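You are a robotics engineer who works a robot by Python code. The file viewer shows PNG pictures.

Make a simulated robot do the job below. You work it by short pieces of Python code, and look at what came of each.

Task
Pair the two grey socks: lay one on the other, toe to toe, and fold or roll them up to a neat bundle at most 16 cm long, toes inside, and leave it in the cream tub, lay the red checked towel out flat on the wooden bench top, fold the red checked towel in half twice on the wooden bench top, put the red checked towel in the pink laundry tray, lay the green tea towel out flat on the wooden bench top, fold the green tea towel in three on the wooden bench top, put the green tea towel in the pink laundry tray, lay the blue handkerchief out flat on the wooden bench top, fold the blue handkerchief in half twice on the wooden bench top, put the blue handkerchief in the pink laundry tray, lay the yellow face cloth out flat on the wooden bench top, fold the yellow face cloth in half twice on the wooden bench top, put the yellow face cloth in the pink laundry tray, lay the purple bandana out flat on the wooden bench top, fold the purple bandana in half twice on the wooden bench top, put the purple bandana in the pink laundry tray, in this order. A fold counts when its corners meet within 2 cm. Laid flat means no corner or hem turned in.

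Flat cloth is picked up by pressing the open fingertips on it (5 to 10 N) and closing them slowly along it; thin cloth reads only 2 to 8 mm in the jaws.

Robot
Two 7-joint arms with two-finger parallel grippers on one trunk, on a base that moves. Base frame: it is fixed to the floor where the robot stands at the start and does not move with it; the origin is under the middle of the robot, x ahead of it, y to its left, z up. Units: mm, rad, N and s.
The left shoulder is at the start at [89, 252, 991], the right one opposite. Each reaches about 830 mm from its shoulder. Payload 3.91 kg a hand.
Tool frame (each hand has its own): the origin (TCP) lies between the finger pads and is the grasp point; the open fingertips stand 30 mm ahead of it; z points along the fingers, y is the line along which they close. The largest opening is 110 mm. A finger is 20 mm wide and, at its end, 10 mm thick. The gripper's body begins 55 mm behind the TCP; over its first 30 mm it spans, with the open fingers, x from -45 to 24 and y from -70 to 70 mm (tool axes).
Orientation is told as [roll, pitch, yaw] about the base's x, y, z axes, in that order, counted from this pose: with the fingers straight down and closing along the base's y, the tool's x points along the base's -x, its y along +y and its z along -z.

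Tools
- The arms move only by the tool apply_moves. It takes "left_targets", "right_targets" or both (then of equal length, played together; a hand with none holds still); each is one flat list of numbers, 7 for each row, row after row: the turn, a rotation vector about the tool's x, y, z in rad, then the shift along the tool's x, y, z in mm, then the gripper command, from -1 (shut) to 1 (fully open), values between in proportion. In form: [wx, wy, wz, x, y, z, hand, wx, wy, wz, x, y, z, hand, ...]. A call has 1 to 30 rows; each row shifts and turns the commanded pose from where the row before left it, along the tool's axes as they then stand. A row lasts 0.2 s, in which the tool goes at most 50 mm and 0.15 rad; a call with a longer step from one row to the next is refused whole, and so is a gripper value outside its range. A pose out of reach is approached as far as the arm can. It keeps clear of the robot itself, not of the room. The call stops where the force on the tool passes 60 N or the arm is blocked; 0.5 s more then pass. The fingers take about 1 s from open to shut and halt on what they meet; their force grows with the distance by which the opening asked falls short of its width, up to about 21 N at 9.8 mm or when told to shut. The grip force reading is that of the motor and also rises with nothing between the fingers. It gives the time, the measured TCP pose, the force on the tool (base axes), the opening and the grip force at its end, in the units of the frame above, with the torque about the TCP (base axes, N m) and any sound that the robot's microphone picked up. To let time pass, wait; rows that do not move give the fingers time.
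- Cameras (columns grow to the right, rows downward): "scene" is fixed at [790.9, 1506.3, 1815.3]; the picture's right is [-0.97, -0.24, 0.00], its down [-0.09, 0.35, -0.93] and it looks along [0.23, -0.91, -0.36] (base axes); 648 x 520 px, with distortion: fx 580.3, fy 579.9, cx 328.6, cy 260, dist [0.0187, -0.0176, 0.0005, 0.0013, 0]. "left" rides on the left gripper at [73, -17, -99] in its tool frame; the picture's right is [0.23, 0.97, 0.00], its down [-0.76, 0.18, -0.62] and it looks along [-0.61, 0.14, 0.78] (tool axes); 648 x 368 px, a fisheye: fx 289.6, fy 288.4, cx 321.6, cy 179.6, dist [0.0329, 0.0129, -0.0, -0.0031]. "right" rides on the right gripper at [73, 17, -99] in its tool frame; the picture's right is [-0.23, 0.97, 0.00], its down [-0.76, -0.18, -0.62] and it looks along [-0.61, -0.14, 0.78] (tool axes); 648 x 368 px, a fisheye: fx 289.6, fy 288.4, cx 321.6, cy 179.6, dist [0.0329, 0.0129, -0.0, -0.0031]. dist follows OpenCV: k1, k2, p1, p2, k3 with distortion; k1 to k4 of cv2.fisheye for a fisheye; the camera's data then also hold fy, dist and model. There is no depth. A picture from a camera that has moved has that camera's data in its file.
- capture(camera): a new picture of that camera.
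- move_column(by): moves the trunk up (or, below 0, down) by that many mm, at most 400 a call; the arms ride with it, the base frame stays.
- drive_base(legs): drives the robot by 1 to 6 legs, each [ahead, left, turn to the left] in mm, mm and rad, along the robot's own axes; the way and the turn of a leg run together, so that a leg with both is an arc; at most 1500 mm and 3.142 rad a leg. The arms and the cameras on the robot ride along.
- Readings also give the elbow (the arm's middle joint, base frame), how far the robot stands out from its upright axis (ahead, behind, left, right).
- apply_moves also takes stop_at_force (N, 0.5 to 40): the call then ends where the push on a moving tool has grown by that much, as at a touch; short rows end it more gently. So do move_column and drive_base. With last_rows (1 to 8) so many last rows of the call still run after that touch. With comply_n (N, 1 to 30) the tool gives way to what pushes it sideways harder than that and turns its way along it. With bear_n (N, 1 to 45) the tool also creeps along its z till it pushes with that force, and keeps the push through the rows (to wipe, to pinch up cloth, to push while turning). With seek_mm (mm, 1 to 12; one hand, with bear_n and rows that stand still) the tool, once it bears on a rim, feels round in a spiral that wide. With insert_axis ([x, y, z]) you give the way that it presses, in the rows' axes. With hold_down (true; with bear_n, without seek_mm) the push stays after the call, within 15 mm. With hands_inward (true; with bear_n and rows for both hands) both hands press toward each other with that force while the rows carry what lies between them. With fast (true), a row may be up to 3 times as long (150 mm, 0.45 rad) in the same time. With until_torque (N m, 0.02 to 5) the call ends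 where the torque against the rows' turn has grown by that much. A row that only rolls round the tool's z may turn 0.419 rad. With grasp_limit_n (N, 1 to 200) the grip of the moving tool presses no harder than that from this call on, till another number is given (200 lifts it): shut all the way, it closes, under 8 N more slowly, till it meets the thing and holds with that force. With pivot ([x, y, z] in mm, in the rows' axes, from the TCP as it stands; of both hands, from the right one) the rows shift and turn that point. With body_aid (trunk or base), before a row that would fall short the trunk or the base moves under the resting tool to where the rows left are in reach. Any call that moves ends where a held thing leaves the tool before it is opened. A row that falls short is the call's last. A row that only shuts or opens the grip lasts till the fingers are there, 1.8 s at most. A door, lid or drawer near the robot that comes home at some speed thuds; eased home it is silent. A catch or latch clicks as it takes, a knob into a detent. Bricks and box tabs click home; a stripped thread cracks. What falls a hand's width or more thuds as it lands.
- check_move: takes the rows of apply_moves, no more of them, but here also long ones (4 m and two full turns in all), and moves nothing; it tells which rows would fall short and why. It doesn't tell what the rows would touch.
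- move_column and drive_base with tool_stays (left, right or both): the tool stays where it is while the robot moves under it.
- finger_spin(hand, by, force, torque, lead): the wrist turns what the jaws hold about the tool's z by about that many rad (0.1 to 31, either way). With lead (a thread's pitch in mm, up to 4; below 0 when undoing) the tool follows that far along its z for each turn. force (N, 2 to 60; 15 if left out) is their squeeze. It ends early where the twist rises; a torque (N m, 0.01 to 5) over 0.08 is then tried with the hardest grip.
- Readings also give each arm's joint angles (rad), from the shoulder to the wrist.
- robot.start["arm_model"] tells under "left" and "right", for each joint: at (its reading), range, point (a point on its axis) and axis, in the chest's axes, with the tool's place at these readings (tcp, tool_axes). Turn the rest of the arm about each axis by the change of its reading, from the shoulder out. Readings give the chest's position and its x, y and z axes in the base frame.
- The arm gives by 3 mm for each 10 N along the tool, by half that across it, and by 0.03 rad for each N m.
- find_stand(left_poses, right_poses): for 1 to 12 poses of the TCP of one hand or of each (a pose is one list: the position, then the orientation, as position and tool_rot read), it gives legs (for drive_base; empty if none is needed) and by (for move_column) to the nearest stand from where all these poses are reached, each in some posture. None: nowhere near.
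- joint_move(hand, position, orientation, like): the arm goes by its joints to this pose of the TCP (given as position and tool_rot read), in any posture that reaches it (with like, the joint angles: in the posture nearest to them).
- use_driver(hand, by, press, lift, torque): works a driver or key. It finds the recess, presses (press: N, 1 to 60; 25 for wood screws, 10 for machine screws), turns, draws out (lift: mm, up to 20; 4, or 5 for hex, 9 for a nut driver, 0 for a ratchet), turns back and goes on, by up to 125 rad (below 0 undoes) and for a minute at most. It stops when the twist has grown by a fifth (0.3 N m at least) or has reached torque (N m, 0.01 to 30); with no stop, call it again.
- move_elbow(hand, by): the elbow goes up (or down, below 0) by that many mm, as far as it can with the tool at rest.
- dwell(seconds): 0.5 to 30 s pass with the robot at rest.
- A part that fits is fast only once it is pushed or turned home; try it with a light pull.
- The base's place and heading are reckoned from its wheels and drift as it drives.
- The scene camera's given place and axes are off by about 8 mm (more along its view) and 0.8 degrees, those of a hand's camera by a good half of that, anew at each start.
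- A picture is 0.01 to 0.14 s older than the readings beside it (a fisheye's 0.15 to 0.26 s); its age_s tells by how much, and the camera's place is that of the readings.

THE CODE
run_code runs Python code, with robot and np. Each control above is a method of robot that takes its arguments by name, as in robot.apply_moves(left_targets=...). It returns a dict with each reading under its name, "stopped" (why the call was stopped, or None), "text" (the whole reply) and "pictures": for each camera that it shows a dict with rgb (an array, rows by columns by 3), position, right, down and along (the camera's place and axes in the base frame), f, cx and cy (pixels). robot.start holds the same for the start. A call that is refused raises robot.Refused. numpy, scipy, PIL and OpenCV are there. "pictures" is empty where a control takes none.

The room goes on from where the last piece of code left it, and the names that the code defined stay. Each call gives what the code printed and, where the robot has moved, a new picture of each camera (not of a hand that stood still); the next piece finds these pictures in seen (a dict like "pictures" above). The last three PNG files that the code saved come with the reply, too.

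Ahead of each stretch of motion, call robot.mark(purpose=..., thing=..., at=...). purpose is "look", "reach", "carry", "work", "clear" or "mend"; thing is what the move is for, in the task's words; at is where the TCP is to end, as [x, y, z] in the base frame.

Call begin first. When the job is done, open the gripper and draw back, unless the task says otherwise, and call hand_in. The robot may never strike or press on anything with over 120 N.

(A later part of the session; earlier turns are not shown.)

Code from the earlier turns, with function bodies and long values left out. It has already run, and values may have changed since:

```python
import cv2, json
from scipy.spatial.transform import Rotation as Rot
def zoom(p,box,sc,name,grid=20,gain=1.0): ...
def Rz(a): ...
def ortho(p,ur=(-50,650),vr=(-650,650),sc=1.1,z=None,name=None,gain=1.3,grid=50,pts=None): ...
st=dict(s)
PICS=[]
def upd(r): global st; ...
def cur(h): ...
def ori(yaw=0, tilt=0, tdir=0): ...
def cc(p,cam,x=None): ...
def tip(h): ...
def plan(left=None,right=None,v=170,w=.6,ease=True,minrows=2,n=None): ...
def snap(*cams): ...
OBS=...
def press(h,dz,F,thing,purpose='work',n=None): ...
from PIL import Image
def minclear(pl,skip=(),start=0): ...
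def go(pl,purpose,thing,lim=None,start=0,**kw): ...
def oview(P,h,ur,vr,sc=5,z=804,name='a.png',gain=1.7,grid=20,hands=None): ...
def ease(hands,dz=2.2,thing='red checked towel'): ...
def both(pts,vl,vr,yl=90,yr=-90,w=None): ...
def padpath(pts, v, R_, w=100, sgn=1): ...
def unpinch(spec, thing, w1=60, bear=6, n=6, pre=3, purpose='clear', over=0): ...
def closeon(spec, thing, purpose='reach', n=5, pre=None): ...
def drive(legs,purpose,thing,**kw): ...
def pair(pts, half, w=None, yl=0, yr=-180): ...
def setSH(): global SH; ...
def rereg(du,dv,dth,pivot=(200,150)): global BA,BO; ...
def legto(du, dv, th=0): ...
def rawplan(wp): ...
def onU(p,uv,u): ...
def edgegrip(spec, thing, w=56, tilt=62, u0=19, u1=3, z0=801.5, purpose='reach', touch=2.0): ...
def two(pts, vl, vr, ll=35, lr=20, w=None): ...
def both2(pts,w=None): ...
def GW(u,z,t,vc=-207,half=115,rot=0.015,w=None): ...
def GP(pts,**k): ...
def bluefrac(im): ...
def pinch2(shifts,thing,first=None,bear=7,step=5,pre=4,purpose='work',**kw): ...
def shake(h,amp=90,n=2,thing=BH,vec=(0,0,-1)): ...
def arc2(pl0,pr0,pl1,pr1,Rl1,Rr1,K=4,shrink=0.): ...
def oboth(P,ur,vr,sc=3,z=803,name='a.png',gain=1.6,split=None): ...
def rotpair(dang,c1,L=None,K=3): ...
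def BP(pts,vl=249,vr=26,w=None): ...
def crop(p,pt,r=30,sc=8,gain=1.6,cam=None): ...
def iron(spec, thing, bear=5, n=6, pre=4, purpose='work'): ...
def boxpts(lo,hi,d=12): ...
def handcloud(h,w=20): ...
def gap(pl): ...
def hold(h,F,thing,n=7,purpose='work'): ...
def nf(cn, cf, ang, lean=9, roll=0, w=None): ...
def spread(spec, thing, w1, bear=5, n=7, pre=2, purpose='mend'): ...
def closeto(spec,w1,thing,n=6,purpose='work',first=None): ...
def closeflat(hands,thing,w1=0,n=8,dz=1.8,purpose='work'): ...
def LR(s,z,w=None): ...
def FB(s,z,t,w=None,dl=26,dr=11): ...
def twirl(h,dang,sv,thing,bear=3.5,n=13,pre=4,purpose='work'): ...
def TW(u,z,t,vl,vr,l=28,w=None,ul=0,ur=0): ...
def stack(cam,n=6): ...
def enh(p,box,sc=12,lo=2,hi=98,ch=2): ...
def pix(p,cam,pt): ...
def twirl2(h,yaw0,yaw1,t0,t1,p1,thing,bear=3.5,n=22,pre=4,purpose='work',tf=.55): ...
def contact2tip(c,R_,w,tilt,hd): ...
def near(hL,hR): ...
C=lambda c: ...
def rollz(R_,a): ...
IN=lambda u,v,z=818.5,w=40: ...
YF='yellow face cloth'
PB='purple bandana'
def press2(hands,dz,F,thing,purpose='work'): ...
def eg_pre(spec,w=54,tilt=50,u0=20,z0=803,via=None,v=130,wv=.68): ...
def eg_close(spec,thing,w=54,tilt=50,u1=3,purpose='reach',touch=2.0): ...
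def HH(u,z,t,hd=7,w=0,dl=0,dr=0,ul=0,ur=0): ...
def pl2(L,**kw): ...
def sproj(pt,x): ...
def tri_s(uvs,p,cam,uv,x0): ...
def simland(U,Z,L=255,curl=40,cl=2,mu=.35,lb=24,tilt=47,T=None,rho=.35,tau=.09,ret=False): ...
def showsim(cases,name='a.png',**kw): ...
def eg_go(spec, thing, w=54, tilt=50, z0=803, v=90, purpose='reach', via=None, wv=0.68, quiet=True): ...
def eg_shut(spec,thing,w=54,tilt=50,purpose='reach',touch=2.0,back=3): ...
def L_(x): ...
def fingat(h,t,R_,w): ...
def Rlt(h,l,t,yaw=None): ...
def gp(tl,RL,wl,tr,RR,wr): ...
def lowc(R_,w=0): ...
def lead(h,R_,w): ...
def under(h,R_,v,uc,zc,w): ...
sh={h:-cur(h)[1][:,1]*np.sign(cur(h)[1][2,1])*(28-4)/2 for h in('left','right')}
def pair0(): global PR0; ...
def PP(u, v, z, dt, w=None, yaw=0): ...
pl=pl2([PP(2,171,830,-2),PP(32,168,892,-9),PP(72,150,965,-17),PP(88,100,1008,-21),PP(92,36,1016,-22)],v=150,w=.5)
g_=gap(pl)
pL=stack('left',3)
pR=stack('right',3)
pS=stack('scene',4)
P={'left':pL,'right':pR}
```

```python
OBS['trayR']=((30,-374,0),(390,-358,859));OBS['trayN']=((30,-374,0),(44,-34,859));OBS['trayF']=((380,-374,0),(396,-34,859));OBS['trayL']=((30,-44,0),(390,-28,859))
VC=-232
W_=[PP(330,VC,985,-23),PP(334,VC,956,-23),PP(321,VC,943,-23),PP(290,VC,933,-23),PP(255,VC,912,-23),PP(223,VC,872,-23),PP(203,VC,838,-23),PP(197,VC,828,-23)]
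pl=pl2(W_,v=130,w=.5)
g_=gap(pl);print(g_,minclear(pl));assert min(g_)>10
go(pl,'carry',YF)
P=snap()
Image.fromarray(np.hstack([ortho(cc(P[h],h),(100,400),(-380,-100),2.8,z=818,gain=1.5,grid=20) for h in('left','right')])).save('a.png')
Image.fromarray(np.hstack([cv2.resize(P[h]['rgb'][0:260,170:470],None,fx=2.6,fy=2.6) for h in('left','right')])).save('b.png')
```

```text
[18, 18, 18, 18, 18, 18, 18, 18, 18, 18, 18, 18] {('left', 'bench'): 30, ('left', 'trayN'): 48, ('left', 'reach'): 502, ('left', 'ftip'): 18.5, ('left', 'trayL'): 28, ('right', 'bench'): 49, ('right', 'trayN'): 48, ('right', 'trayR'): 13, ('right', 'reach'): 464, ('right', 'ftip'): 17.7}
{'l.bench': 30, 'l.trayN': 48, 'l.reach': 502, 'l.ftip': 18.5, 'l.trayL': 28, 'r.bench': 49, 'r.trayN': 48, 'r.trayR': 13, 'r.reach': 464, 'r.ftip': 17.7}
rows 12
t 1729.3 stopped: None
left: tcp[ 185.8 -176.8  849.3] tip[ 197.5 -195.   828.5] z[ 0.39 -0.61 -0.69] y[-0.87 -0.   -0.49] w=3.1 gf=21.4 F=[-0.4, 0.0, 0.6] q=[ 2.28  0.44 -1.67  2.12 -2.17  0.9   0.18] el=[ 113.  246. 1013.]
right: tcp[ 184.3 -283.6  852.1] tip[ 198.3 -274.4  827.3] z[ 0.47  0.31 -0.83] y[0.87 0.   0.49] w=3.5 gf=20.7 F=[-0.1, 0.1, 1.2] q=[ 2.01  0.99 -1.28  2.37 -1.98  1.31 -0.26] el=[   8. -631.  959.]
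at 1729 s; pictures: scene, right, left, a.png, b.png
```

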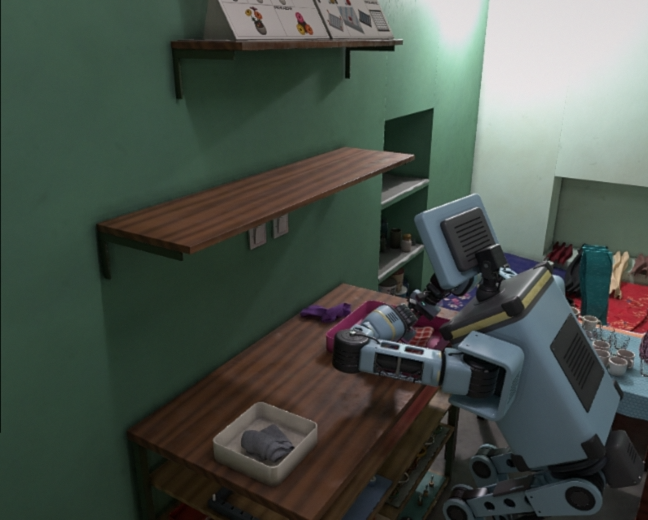

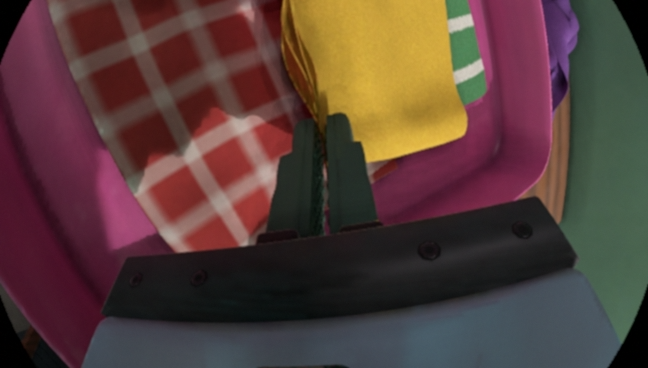

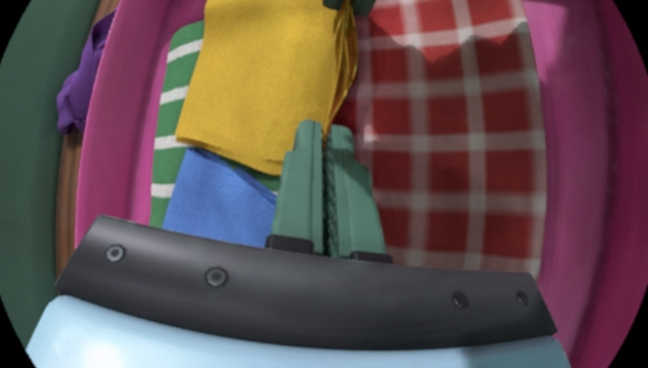

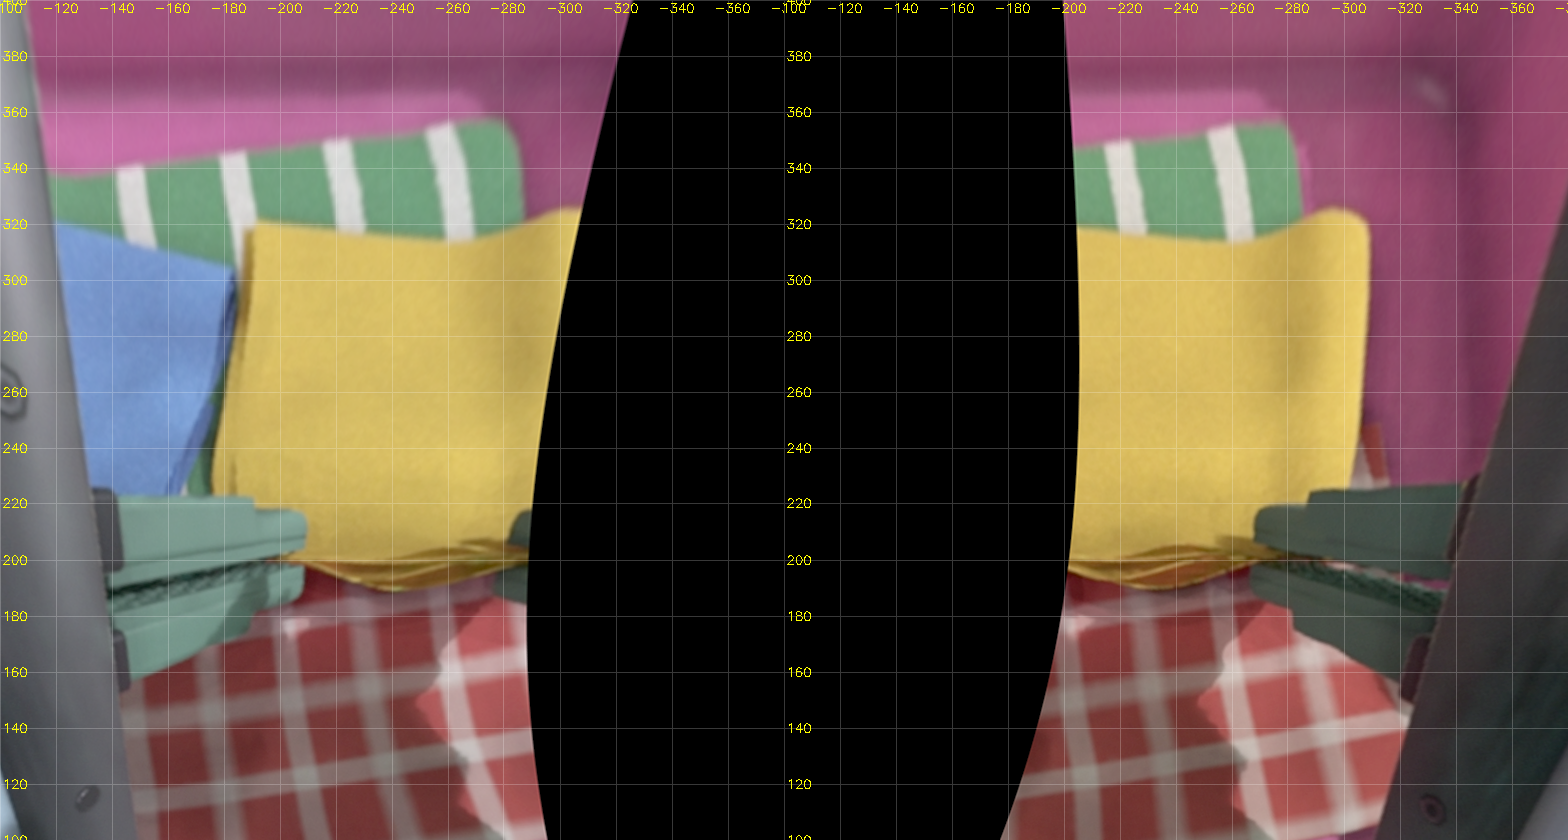

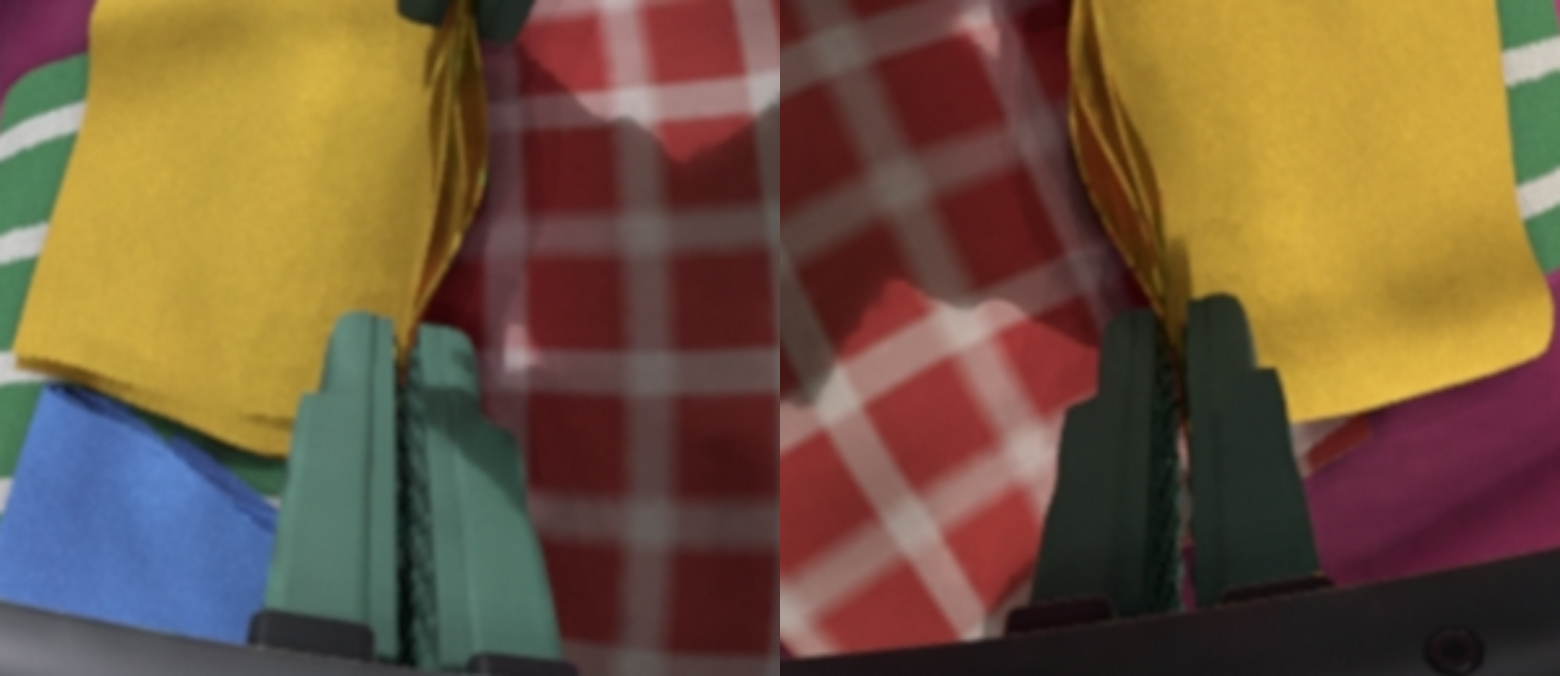

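```python
wp={}
for h in('left','right'):
    R_=cur(h)[1];t_=tip(h);y_=R_[:,1]*np.sign(R_[2,1]);s_=1 if h=='left' else -1
    wp[h]=[(t_+y_*5+[-2,0,0],None,14),(t_+y_*11+[-12,0,0.5],None,26),(t_+y_*12+[-32,0,3],None,28),(t_+y_*12+[-36,s_*2,30],None,30),(t_+[-5,s_*14,95],None,36)]
pl=plan(**wp,v=90);g_=gap(pl);print(g_,minclear(pl));assert min(g_)>10
go(pl,'clear',YF)
upd(robot.dwell(seconds=.6))
pL=stack('left',4);pR=stack('right',4)
for q in(pL,pR): q['rgb']=q['rgb'].astype(np.uint8)
P={'left':pL,'right':pR}
Image.fromarray(np.hstack([ortho(cc(P[h],h),(100,400),(-380,-100),2.8,z=818,gain=1.5,grid=20) for h in('left','right')])).save('a.png')
Image.fromarray(np.hstack([cv2.resize(cv2.convertScaleAbs(P[h]['rgb'][0:220,170:450],alpha=1.3),None,fx=2.8,fy=2.8,interpolation=cv2.INTER_CUBIC) for h in('left','right')])).save('b.png')
```

```text
[18, 18, 18, 19, 23, 28, 35, 41, 44] {('left', 'bench'): 29, ('left', 'trayN'): 35, ('left', 'reach'): 366, ('left', 'ftip'): 16.7, ('left', 'trayL'): 29, ('right', 'bench'): 51, ('right', 'trayN'): 35, ('right', 'trayR'): 11, ('right', 'reach'): 312, ('right', 'ftip'): 18.0}
{'l.bench': 29, 'l.trayN': 35, 'l.reach': 366, 'l.ftip': 16.7, 'l.trayL': 29, 'r.bench': 51, 'r.trayN': 35, 'r.trayR': 11, 'r.reach': 312, 'r.ftip': 18.0}
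rows 9
t 1731.7 stopped: None
left: tcp[ 179.5 -161.3  946.9] tip[ 191.3 -179.4  926.1] z[ 0.39 -0.61 -0.69] y[-0.87 -0.   -0.49] w=34.6 gf=0.0 F=[0.3, -0.2, 0.7] q=[ 2.47  0.49 -1.54  2.13 -1.85  0.96  0.08] el=[  96.  262. 1072.]
right: tcp[ 179.9 -296.4  947.7] tip[ 193.9 -287.1  922.9] z[ 0.47  0.31 -0.83] y[0.87 0.01 0.49] w=35.9 gf=0.1 F=[-0.2, -0.7, -0.5] q=[ 2.19  0.98 -1.12  2.31 -1.68  1.47 -0.32] el=[   7. -634. 1000.]
at 1732 s; pictures: scene, right, left, a.png, b.png
```

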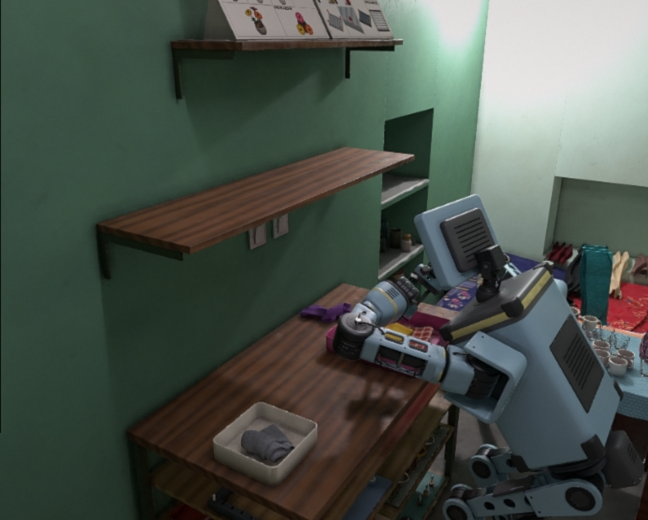

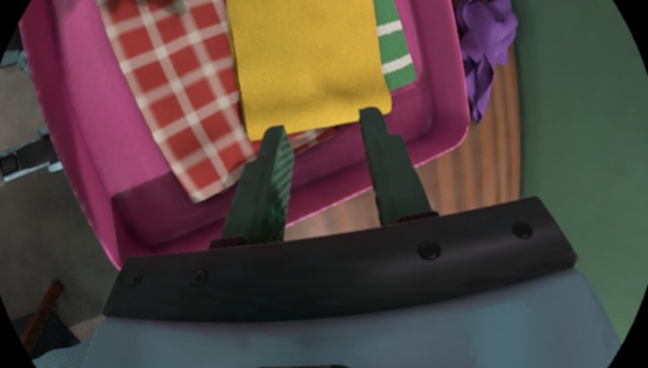

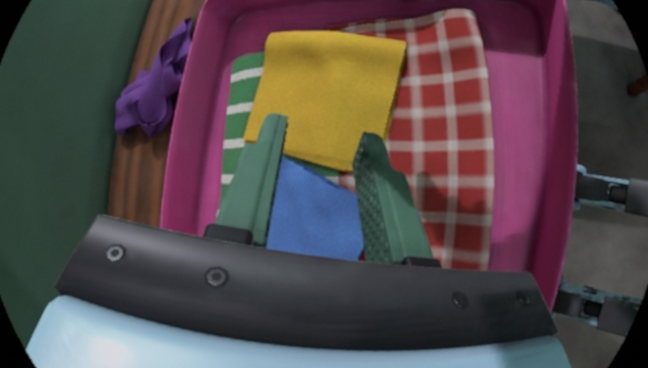

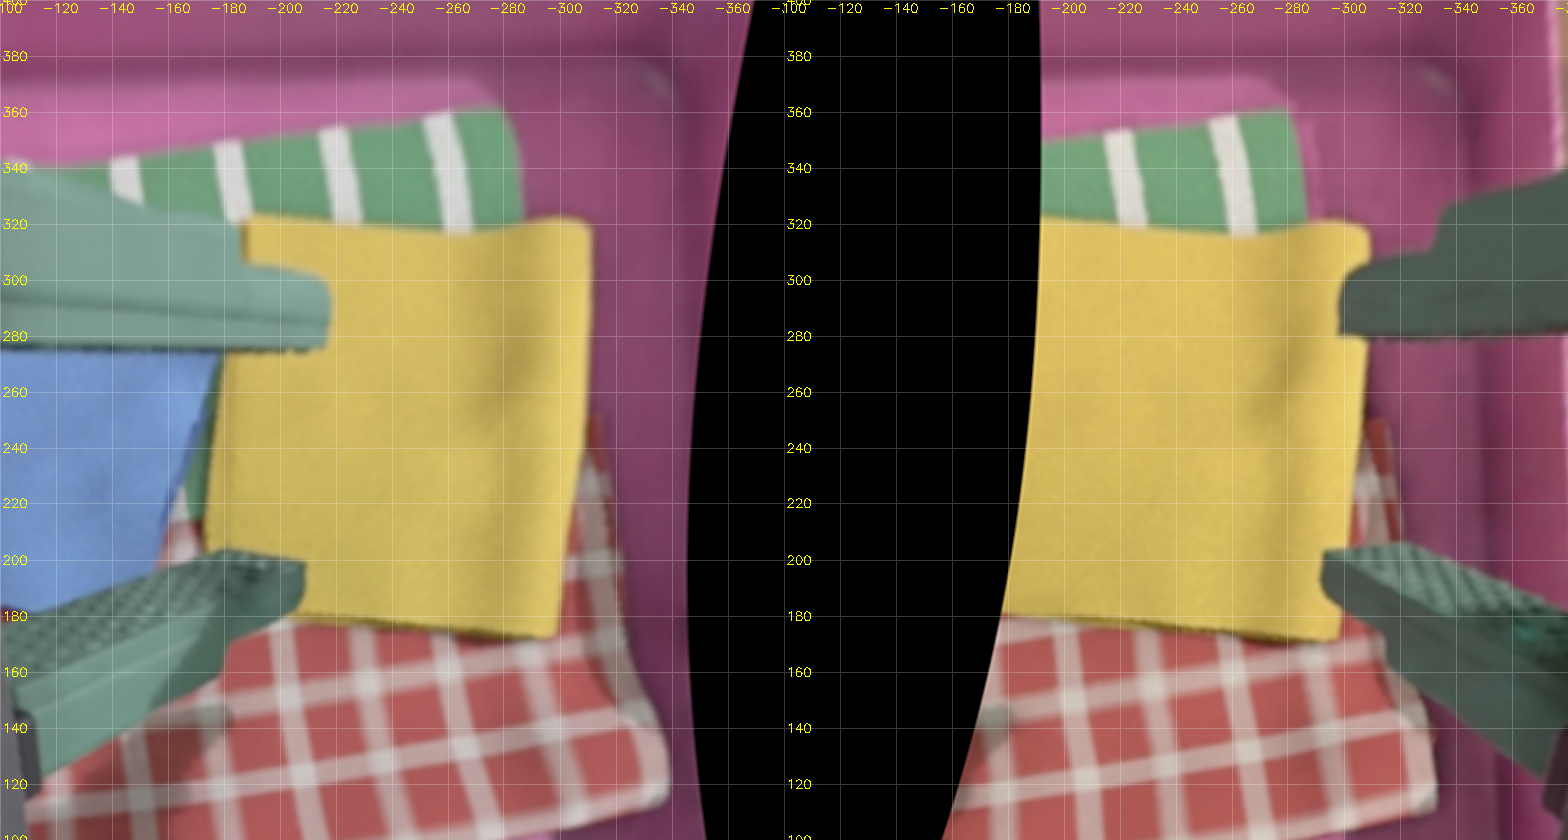

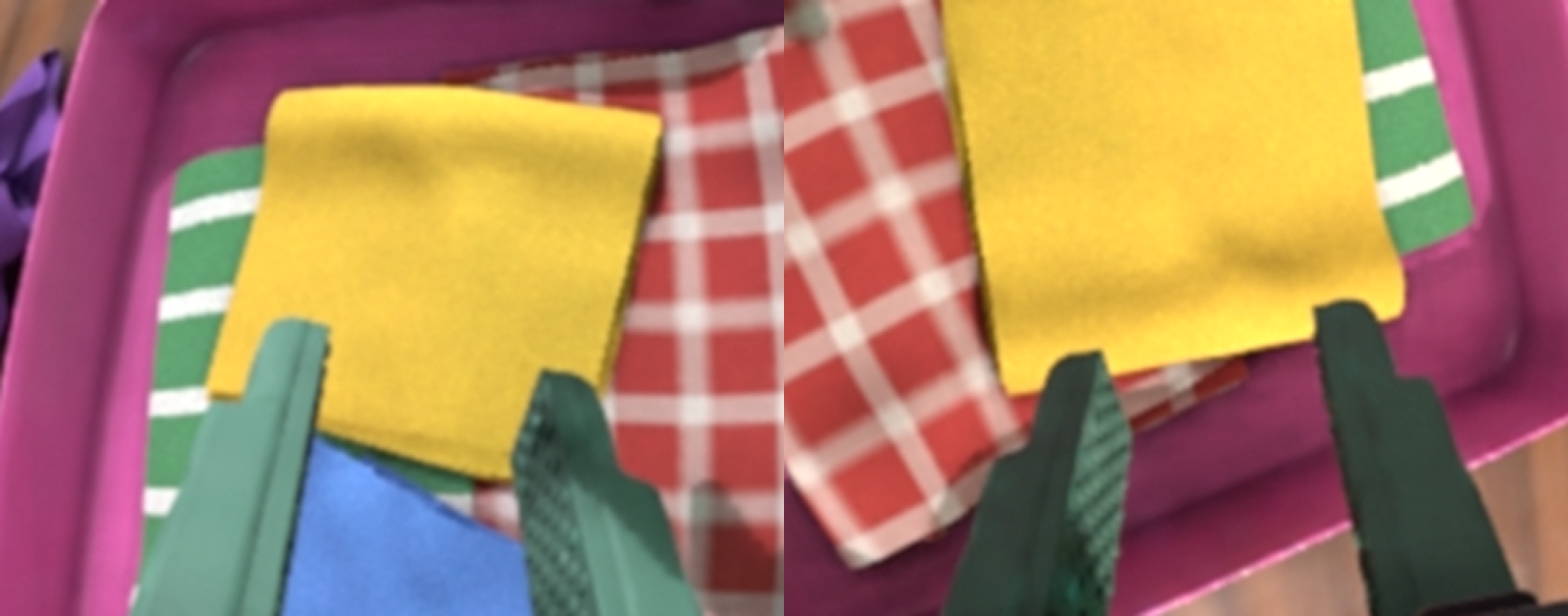

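```python
pl=plan(left=[((270,-150,965),Rlt('left',25,28),40),((400,-130,955),Rlt('left',18,26),40)],right=[((300,-305,965),Rlt('right',14,28),40),((440,-330,945),Rlt('right',10,26),40)],v=170,w=.6)
g_=gap(pl);print(g_,minclear(pl));assert min(g_)>15
go(pl,'reach',PB)
pL=stack('left',8);pR=stack('right',8)
for q in(pL,pR): q['rgb']=q['rgb'].astype(np.uint8)
P={'left':pL,'right':pR};PICS.append((P,dict(st)))
Image.fromarray(np.hstack([ortho(cc(P[h],h),(400,630),(-390,-140),3.2,z=812,gain=1.6,grid=20) for h in('left','right')])).save('a.png')
Image.fromarray(np.vstack([cv2.resize(cv2.convertScaleAbs(P[h]['rgb'][0:220,120:520],alpha=1.4),None,fx=2.8,fy=2.8,interpolation=cv2.INTER_CUBIC) for h in('left','right')])).save('b.png')
```

```text
[46, 49, 52, 54, 57, 62, 67, 71, 74, 75] {('left', 'reach'): 564, ('right', 'reach'): 565}
{'l.reach': 564, 'r.reach': 565}
rows 10
t 1734.8 stopped: None
left: tcp[ 384.7 -121.2  979.1] tip[ 397.1 -130.3  953.4] z[ 0.41 -0.31 -0.86] y[-0.9  -0.   -0.43] w=39.6 gf=0.0 F=[-0.1, -0.6, -0.5] q=[ 2.51  0.21 -1.58  1.18 -1.51  1.23 -0.63] el=[ 115.  173. 1085.]
right: tcp[ 425.8 -335.6  970. ] tip[ 438.7 -330.4  943.4] z[ 0.43  0.17 -0.89] y[ 0.9  -0.    0.44] w=39.8 gf=0.0 F=[-0.4, -0.4, -1.1] q=[ 2.31  0.54 -1.25  1.19 -1.75  1.48 -0.97] el=[  99. -517. 1025.]
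at 1735 s; pictures: scene, right, left, a.png, b.png
```

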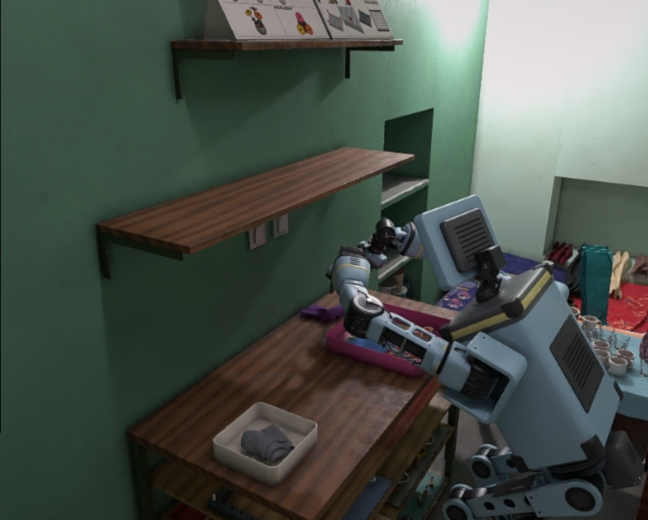

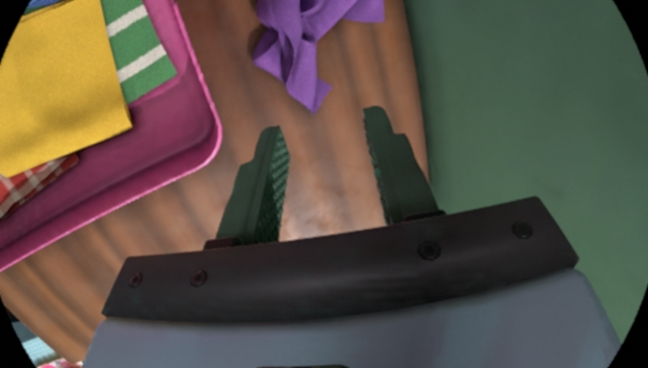

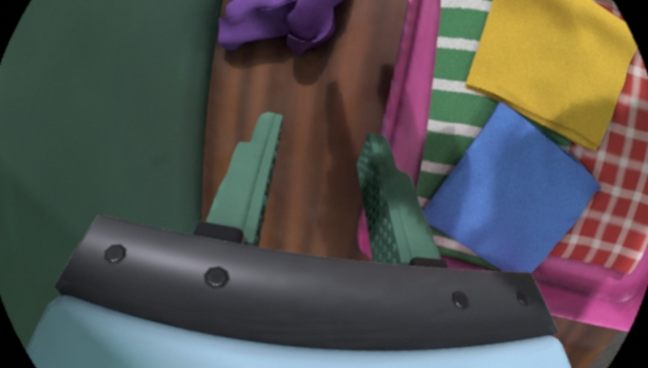

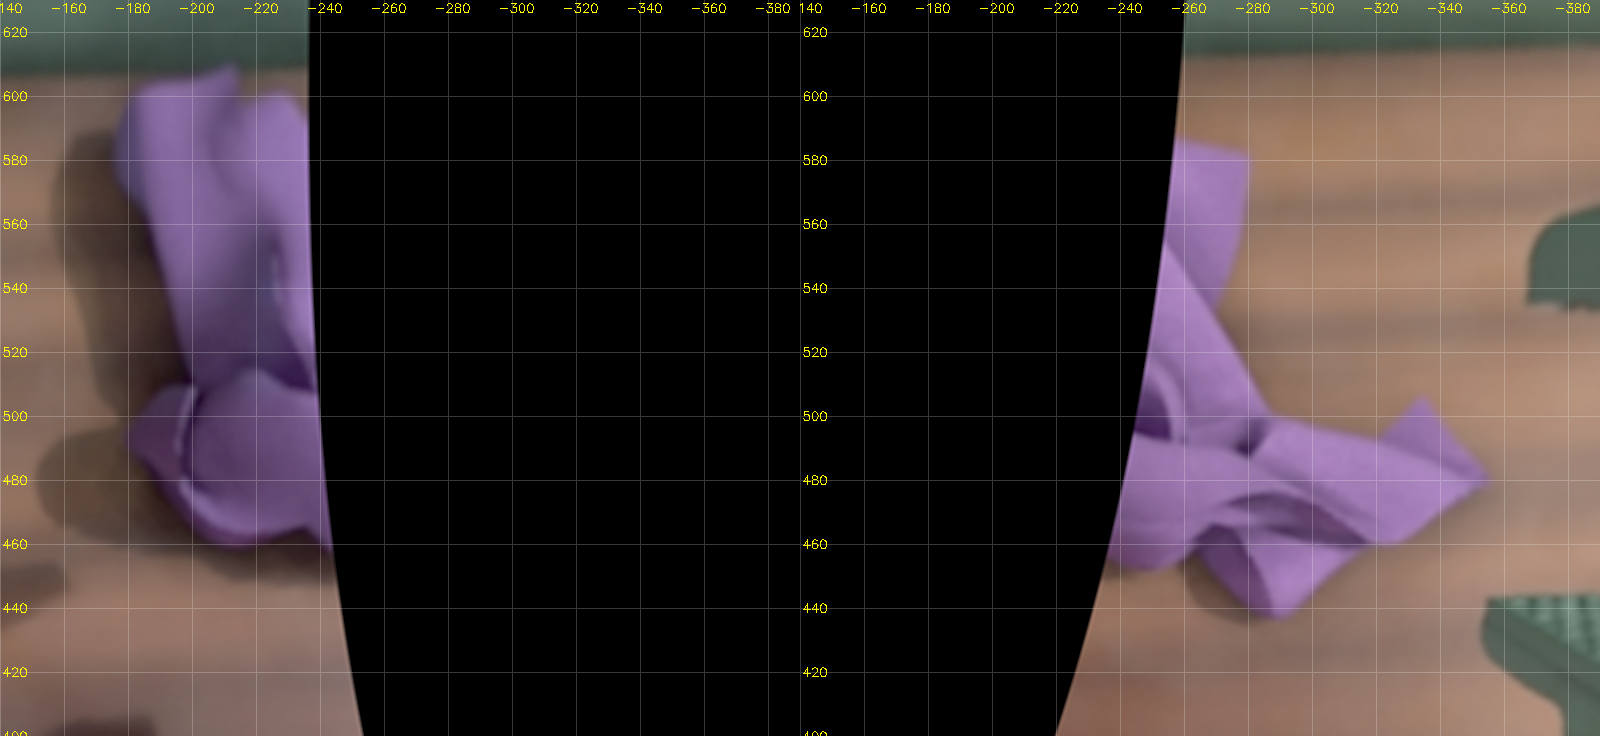

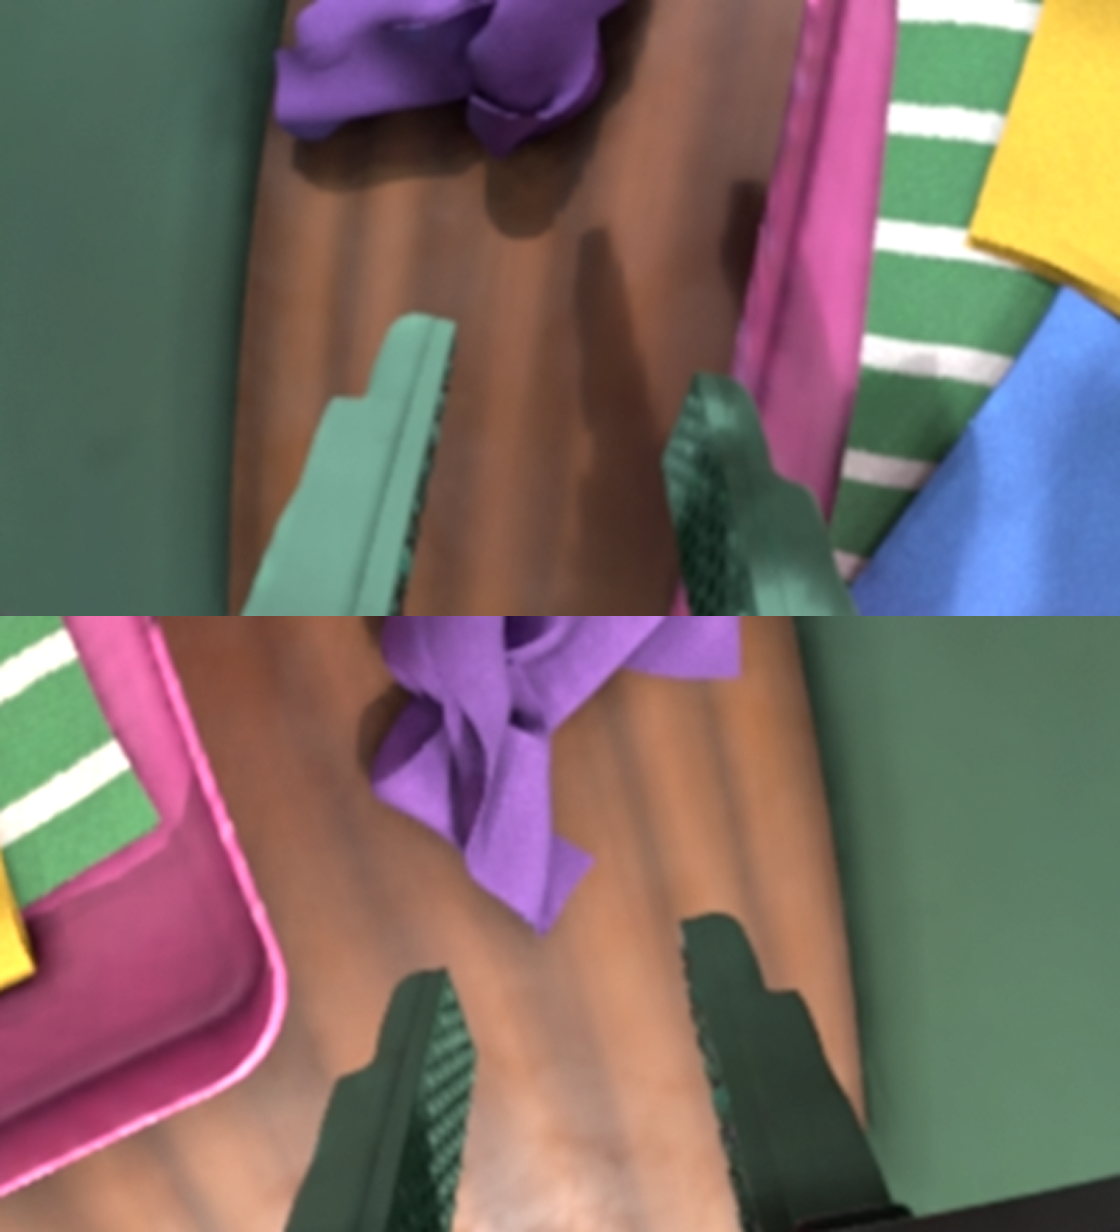

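```python
def up(im,sc,g=1.8):
    a=im.astype(np.float32);a=cv2.resize(a,None,fx=sc,fy=sc,interpolation=cv2.INTER_CUBIC);a=cv2.addWeighted(a,1.6,cv2.GaussianBlur(a,(0,0),sc*1.2),-.6,0)
    return (255*(np.clip(a,0,255)/255)**(1/g)).astype(np.uint8)
cand=[(i,P_,s_) for i,(P_,s_) in enumerate(PICS) if s_['time_s']>1720];print([(i,s_['time_s'],list(P_)) for i,P_,s_ in cand])
Image.fromarray(up(pL['rgb'][60:170,540:640],8,1.3)).save('c.png')
Image.fromarray(np.hstack([up(pR['rgb'][0:120,240:395],6)])).save('a.png')
Image.fromarray(np.hstack([up(pL['rgb'][0:70,210:355],7)])).save('b.png')
```

```text
[(462, 1721.9, ['left', 'right', 'scene']), (463, 1729.3, ['left', 'right', 'scene']), (464, 1734.8, ['left', 'right'])]
at 1735 s; pictures: c.png, a.png, b.png
```

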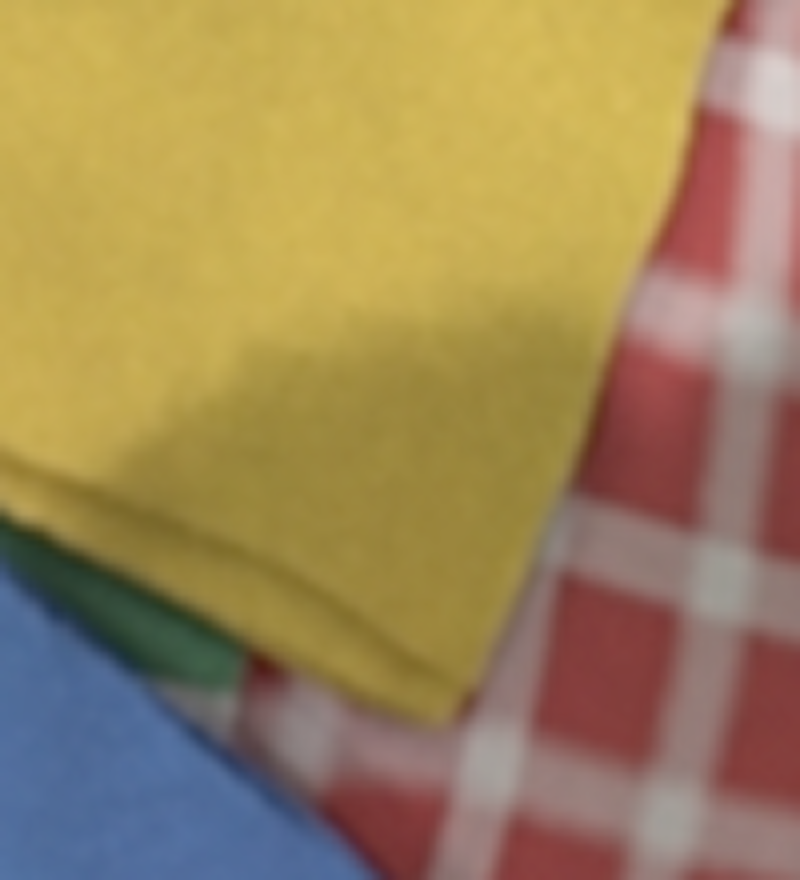

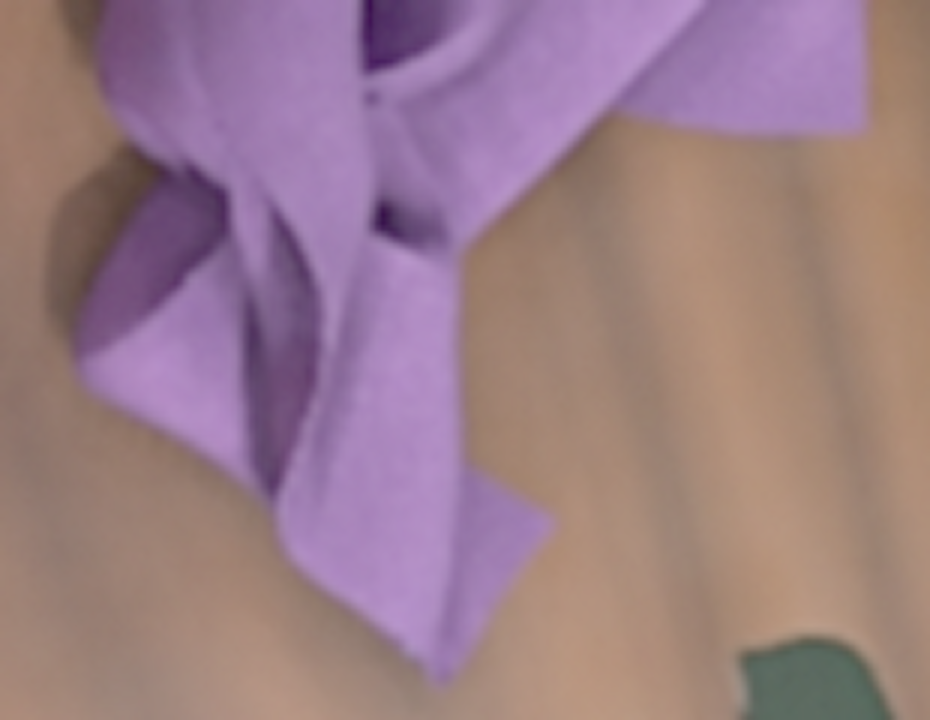

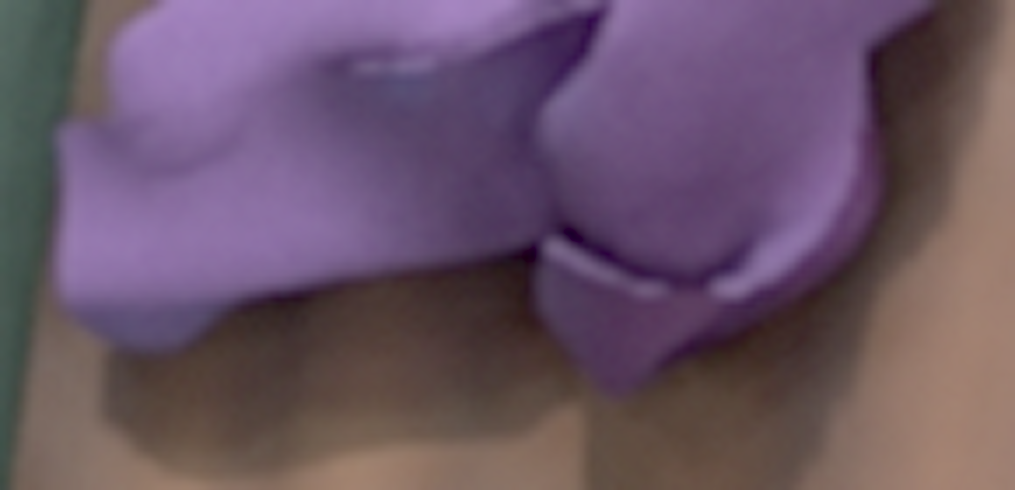

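```python
Rk=ori(-4,21,0)
pl=plan(right=[((468,-335,915),ori(-45,24,5),30),((486,-334,862),Rk,26),((490,-333,832),Rk,26)],left=[((340,-80,970),Rlt('left',18,28),40),((270,-20,985),Rlt('left',18,32),40),((240,10,990),Rlt('left',18,34),40)],v=150,w=.7)
g_=gap(pl);print(g_,minclear(pl));assert min(g_)>15
go(pl,'reach',PB)
pR=stack('right',5);pR['rgb']=pR['rgb'].astype(np.uint8);P={'right':pR}
oview(P,'right',(420,620),(-400,-200),sc=4.4,z=803,name='a.png')
Image.fromarray(up(pR['rgb'][20:240,140:440],3.6,1.6)).save('b.png')
```

```text
[75, 78, 83, 89, 99, 114, 133, 155, 180, 200, 224, 252, 276, 285] {('left', 'reach'): 559, ('right', 'reach'): 613, ('right', 'ftip'): 26.9, ('right', 'trayR'): 50, ('right', 'trayF'): 44}
{'l.reach': 559, 'r.reach': 613, 'r.ftip': 26.9, 'r.trayR': 50, 'r.trayF': 44}
rows 14
t 1738.1 stopped: None
left: tcp[ 225.1   16.8 1014.1] tip[241.1   7.4 990.5] z[ 0.53 -0.31 -0.79] y[-0.83 -0.   -0.56] w=39.6 gf=0.0 F=[-0.3, -0.7, -0.2] q=[ 2.66  0.84 -1.52  2.09 -1.57  1.27 -0.34] el=[  18.  361. 1096.]
right: tcp[ 478.6 -334.2  859.8] tip[ 489.4 -334.2  831.8] z[ 0.36 -0.   -0.93] y[0.07 1.   0.03] w=26.0 gf=0.1 F=[0.7, -0.2, 0.3] q=[ 2.24  0.32 -1.44  0.79 -1.81  1.37 -2.59] el=[ 127. -447. 1002.]
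at 1738 s; pictures: scene, right, left, a.png, b.png
```

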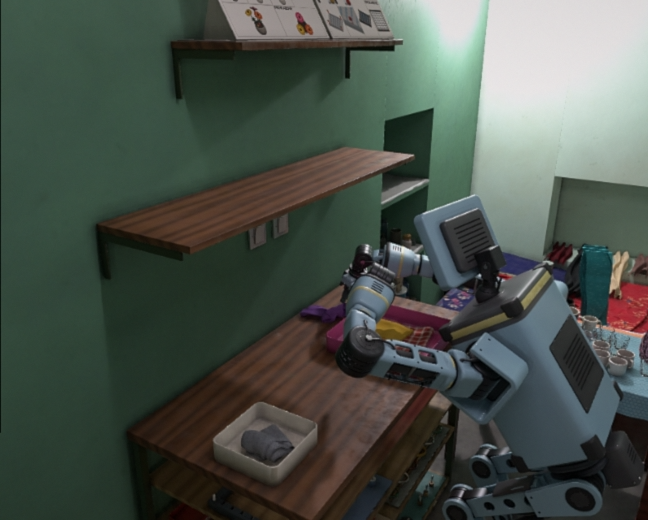

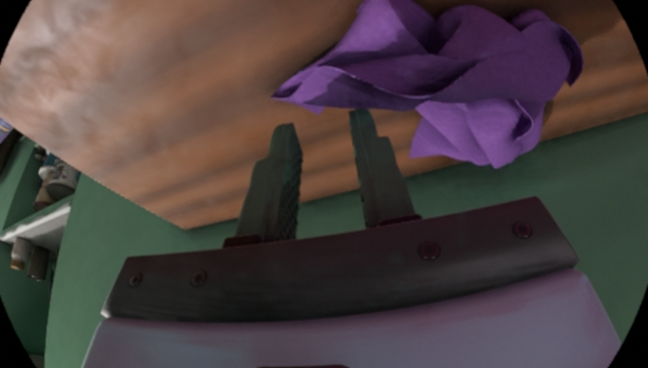

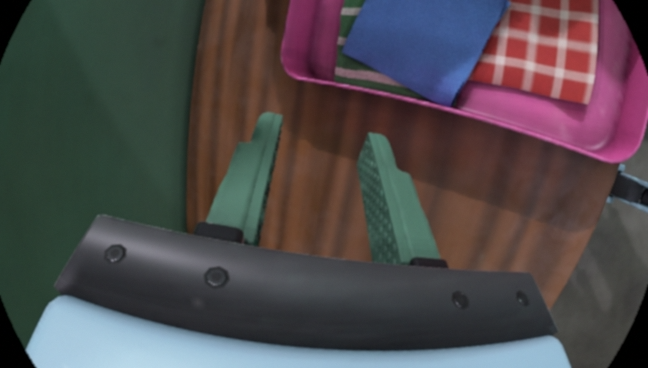

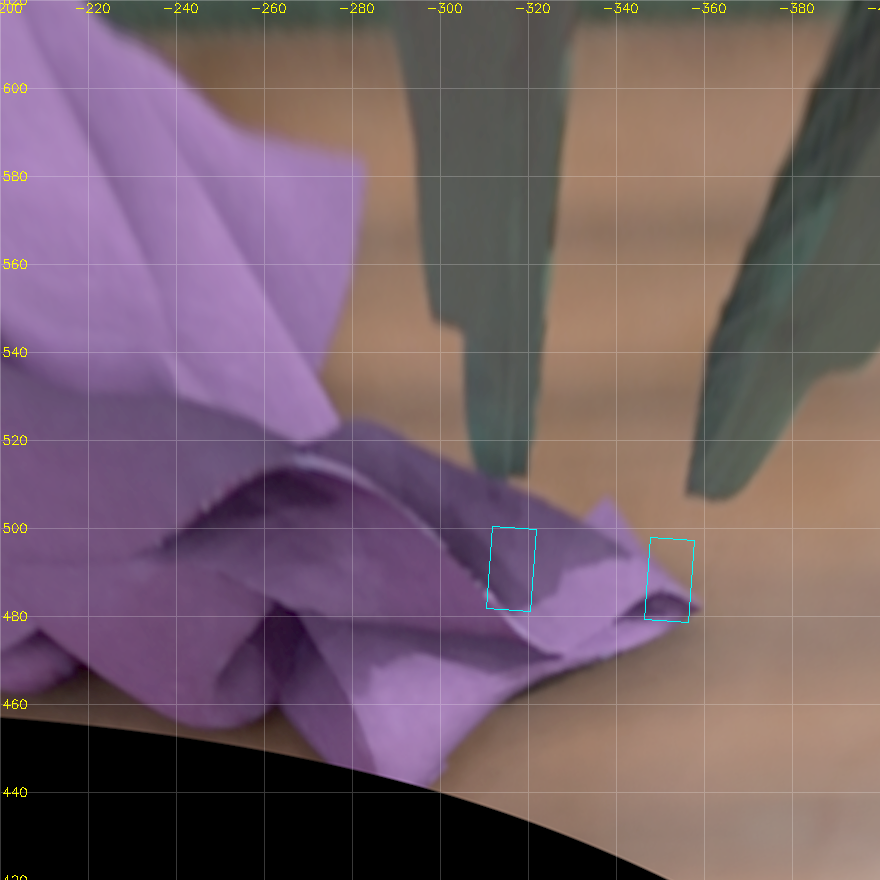

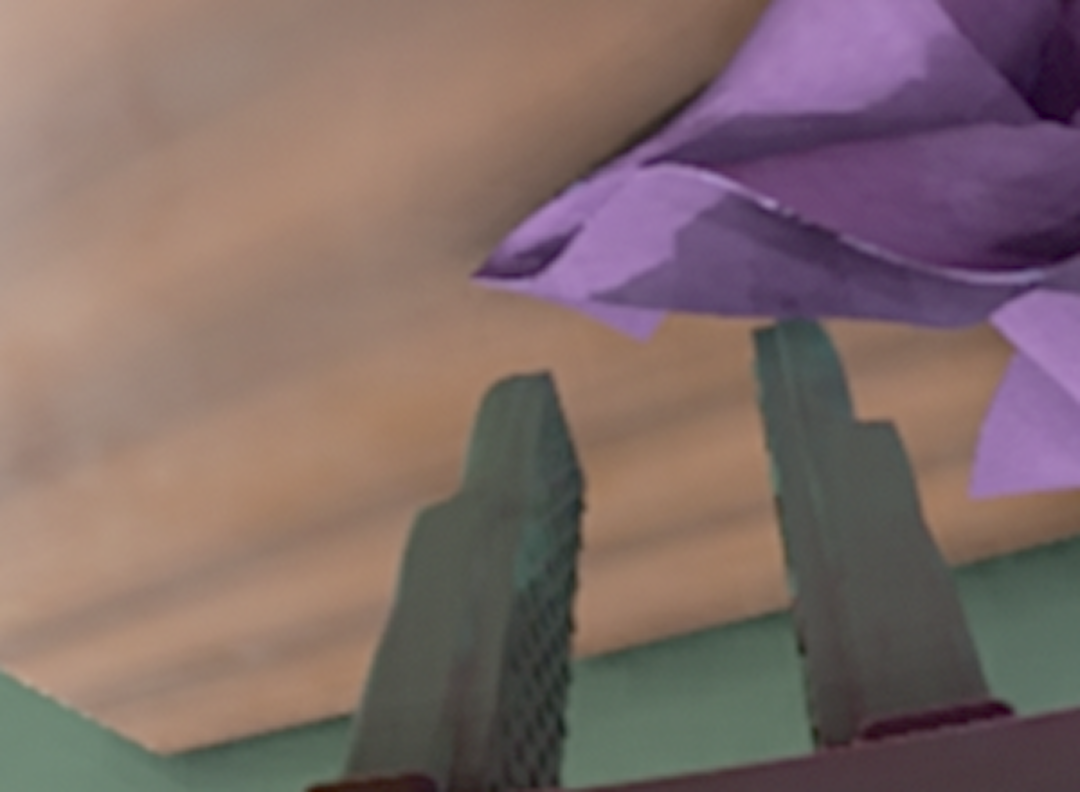

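```python
Rk=ori(-10,21,0)
pl=plan(right=[((491,-338,810),Rk,28)],v=70)
go(pl,'reach',PB,quiet=True)
press('right',9,3,PB,purpose='reach',n=3)
pinch2({'right':(0,0,0)},PB,bear=6,pre=2,purpose='reach')
pR=stack('right',3);pR['rgb']=pR['rgb'].astype(np.uint8)
Image.fromarray(up(pR['rgb'][20:240,180:480],3.6,1.6)).save('b.png')
```

```text
{'r.trayR': 39, 'r.reach': 613, 'r.ftip': 4.0, 'r.trayF': 23}
t 1740.8 stopped: stopped in row 3 (right hand): the force on the tool changed by as much as was asked; the commanded pose now lies on the row's line, as far along as the tool got
left: tcp[ 225.    16.8 1013.9] tip[241.    7.4 990.3] z[ 0.53 -0.31 -0.79] y[-0.83 -0.   -0.56] w=39.6 gf=0.1 F=[-0.4, 0.1, -0.1] q=[ 2.66  0.84 -1.52  2.09 -1.58  1.27 -0.34] el=[  18.  361. 1096.]
right: tcp[ 480.9 -338.5  834.4] tip[ 491.7 -338.6  806.4] z[ 0.36 -0.   -0.93] y[0.16 0.99 0.06] w=26.9 gf=0.0 F=[0.6, 0.1, 0.2] q=[ 2.2   0.33 -1.45  0.8  -1.83  1.33 -2.49] el=[ 127. -451.  987.]
t 1743.5 stopped: None
left: tcp[ 224.6   16.8 1014.2] tip[240.6   7.5 990.6] z[ 0.53 -0.31 -0.79] y[-0.83 -0.   -0.56] w=39.6 gf=0.0 F=[0.8, 0.0, 0.0] q=[ 2.66  0.84 -1.52  2.09 -1.58  1.27 -0.34] el=[  18.  361. 1096.]
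right: tcp[ 482.6 -339.2  832.9] tip[ 493.6 -339.3  805. ] z[ 0.36 -0.   -0.93] y[0.16 0.98 0.06] w=0.2 gf=16.7 F=[-0.4, -1.3, 5.9] q=[ 2.2   0.32 -1.45  0.78 -1.83  1.32 -2.49] el=[ 128. -446.  988.]
at 1744 s; pictures: scene, right, b.png
```

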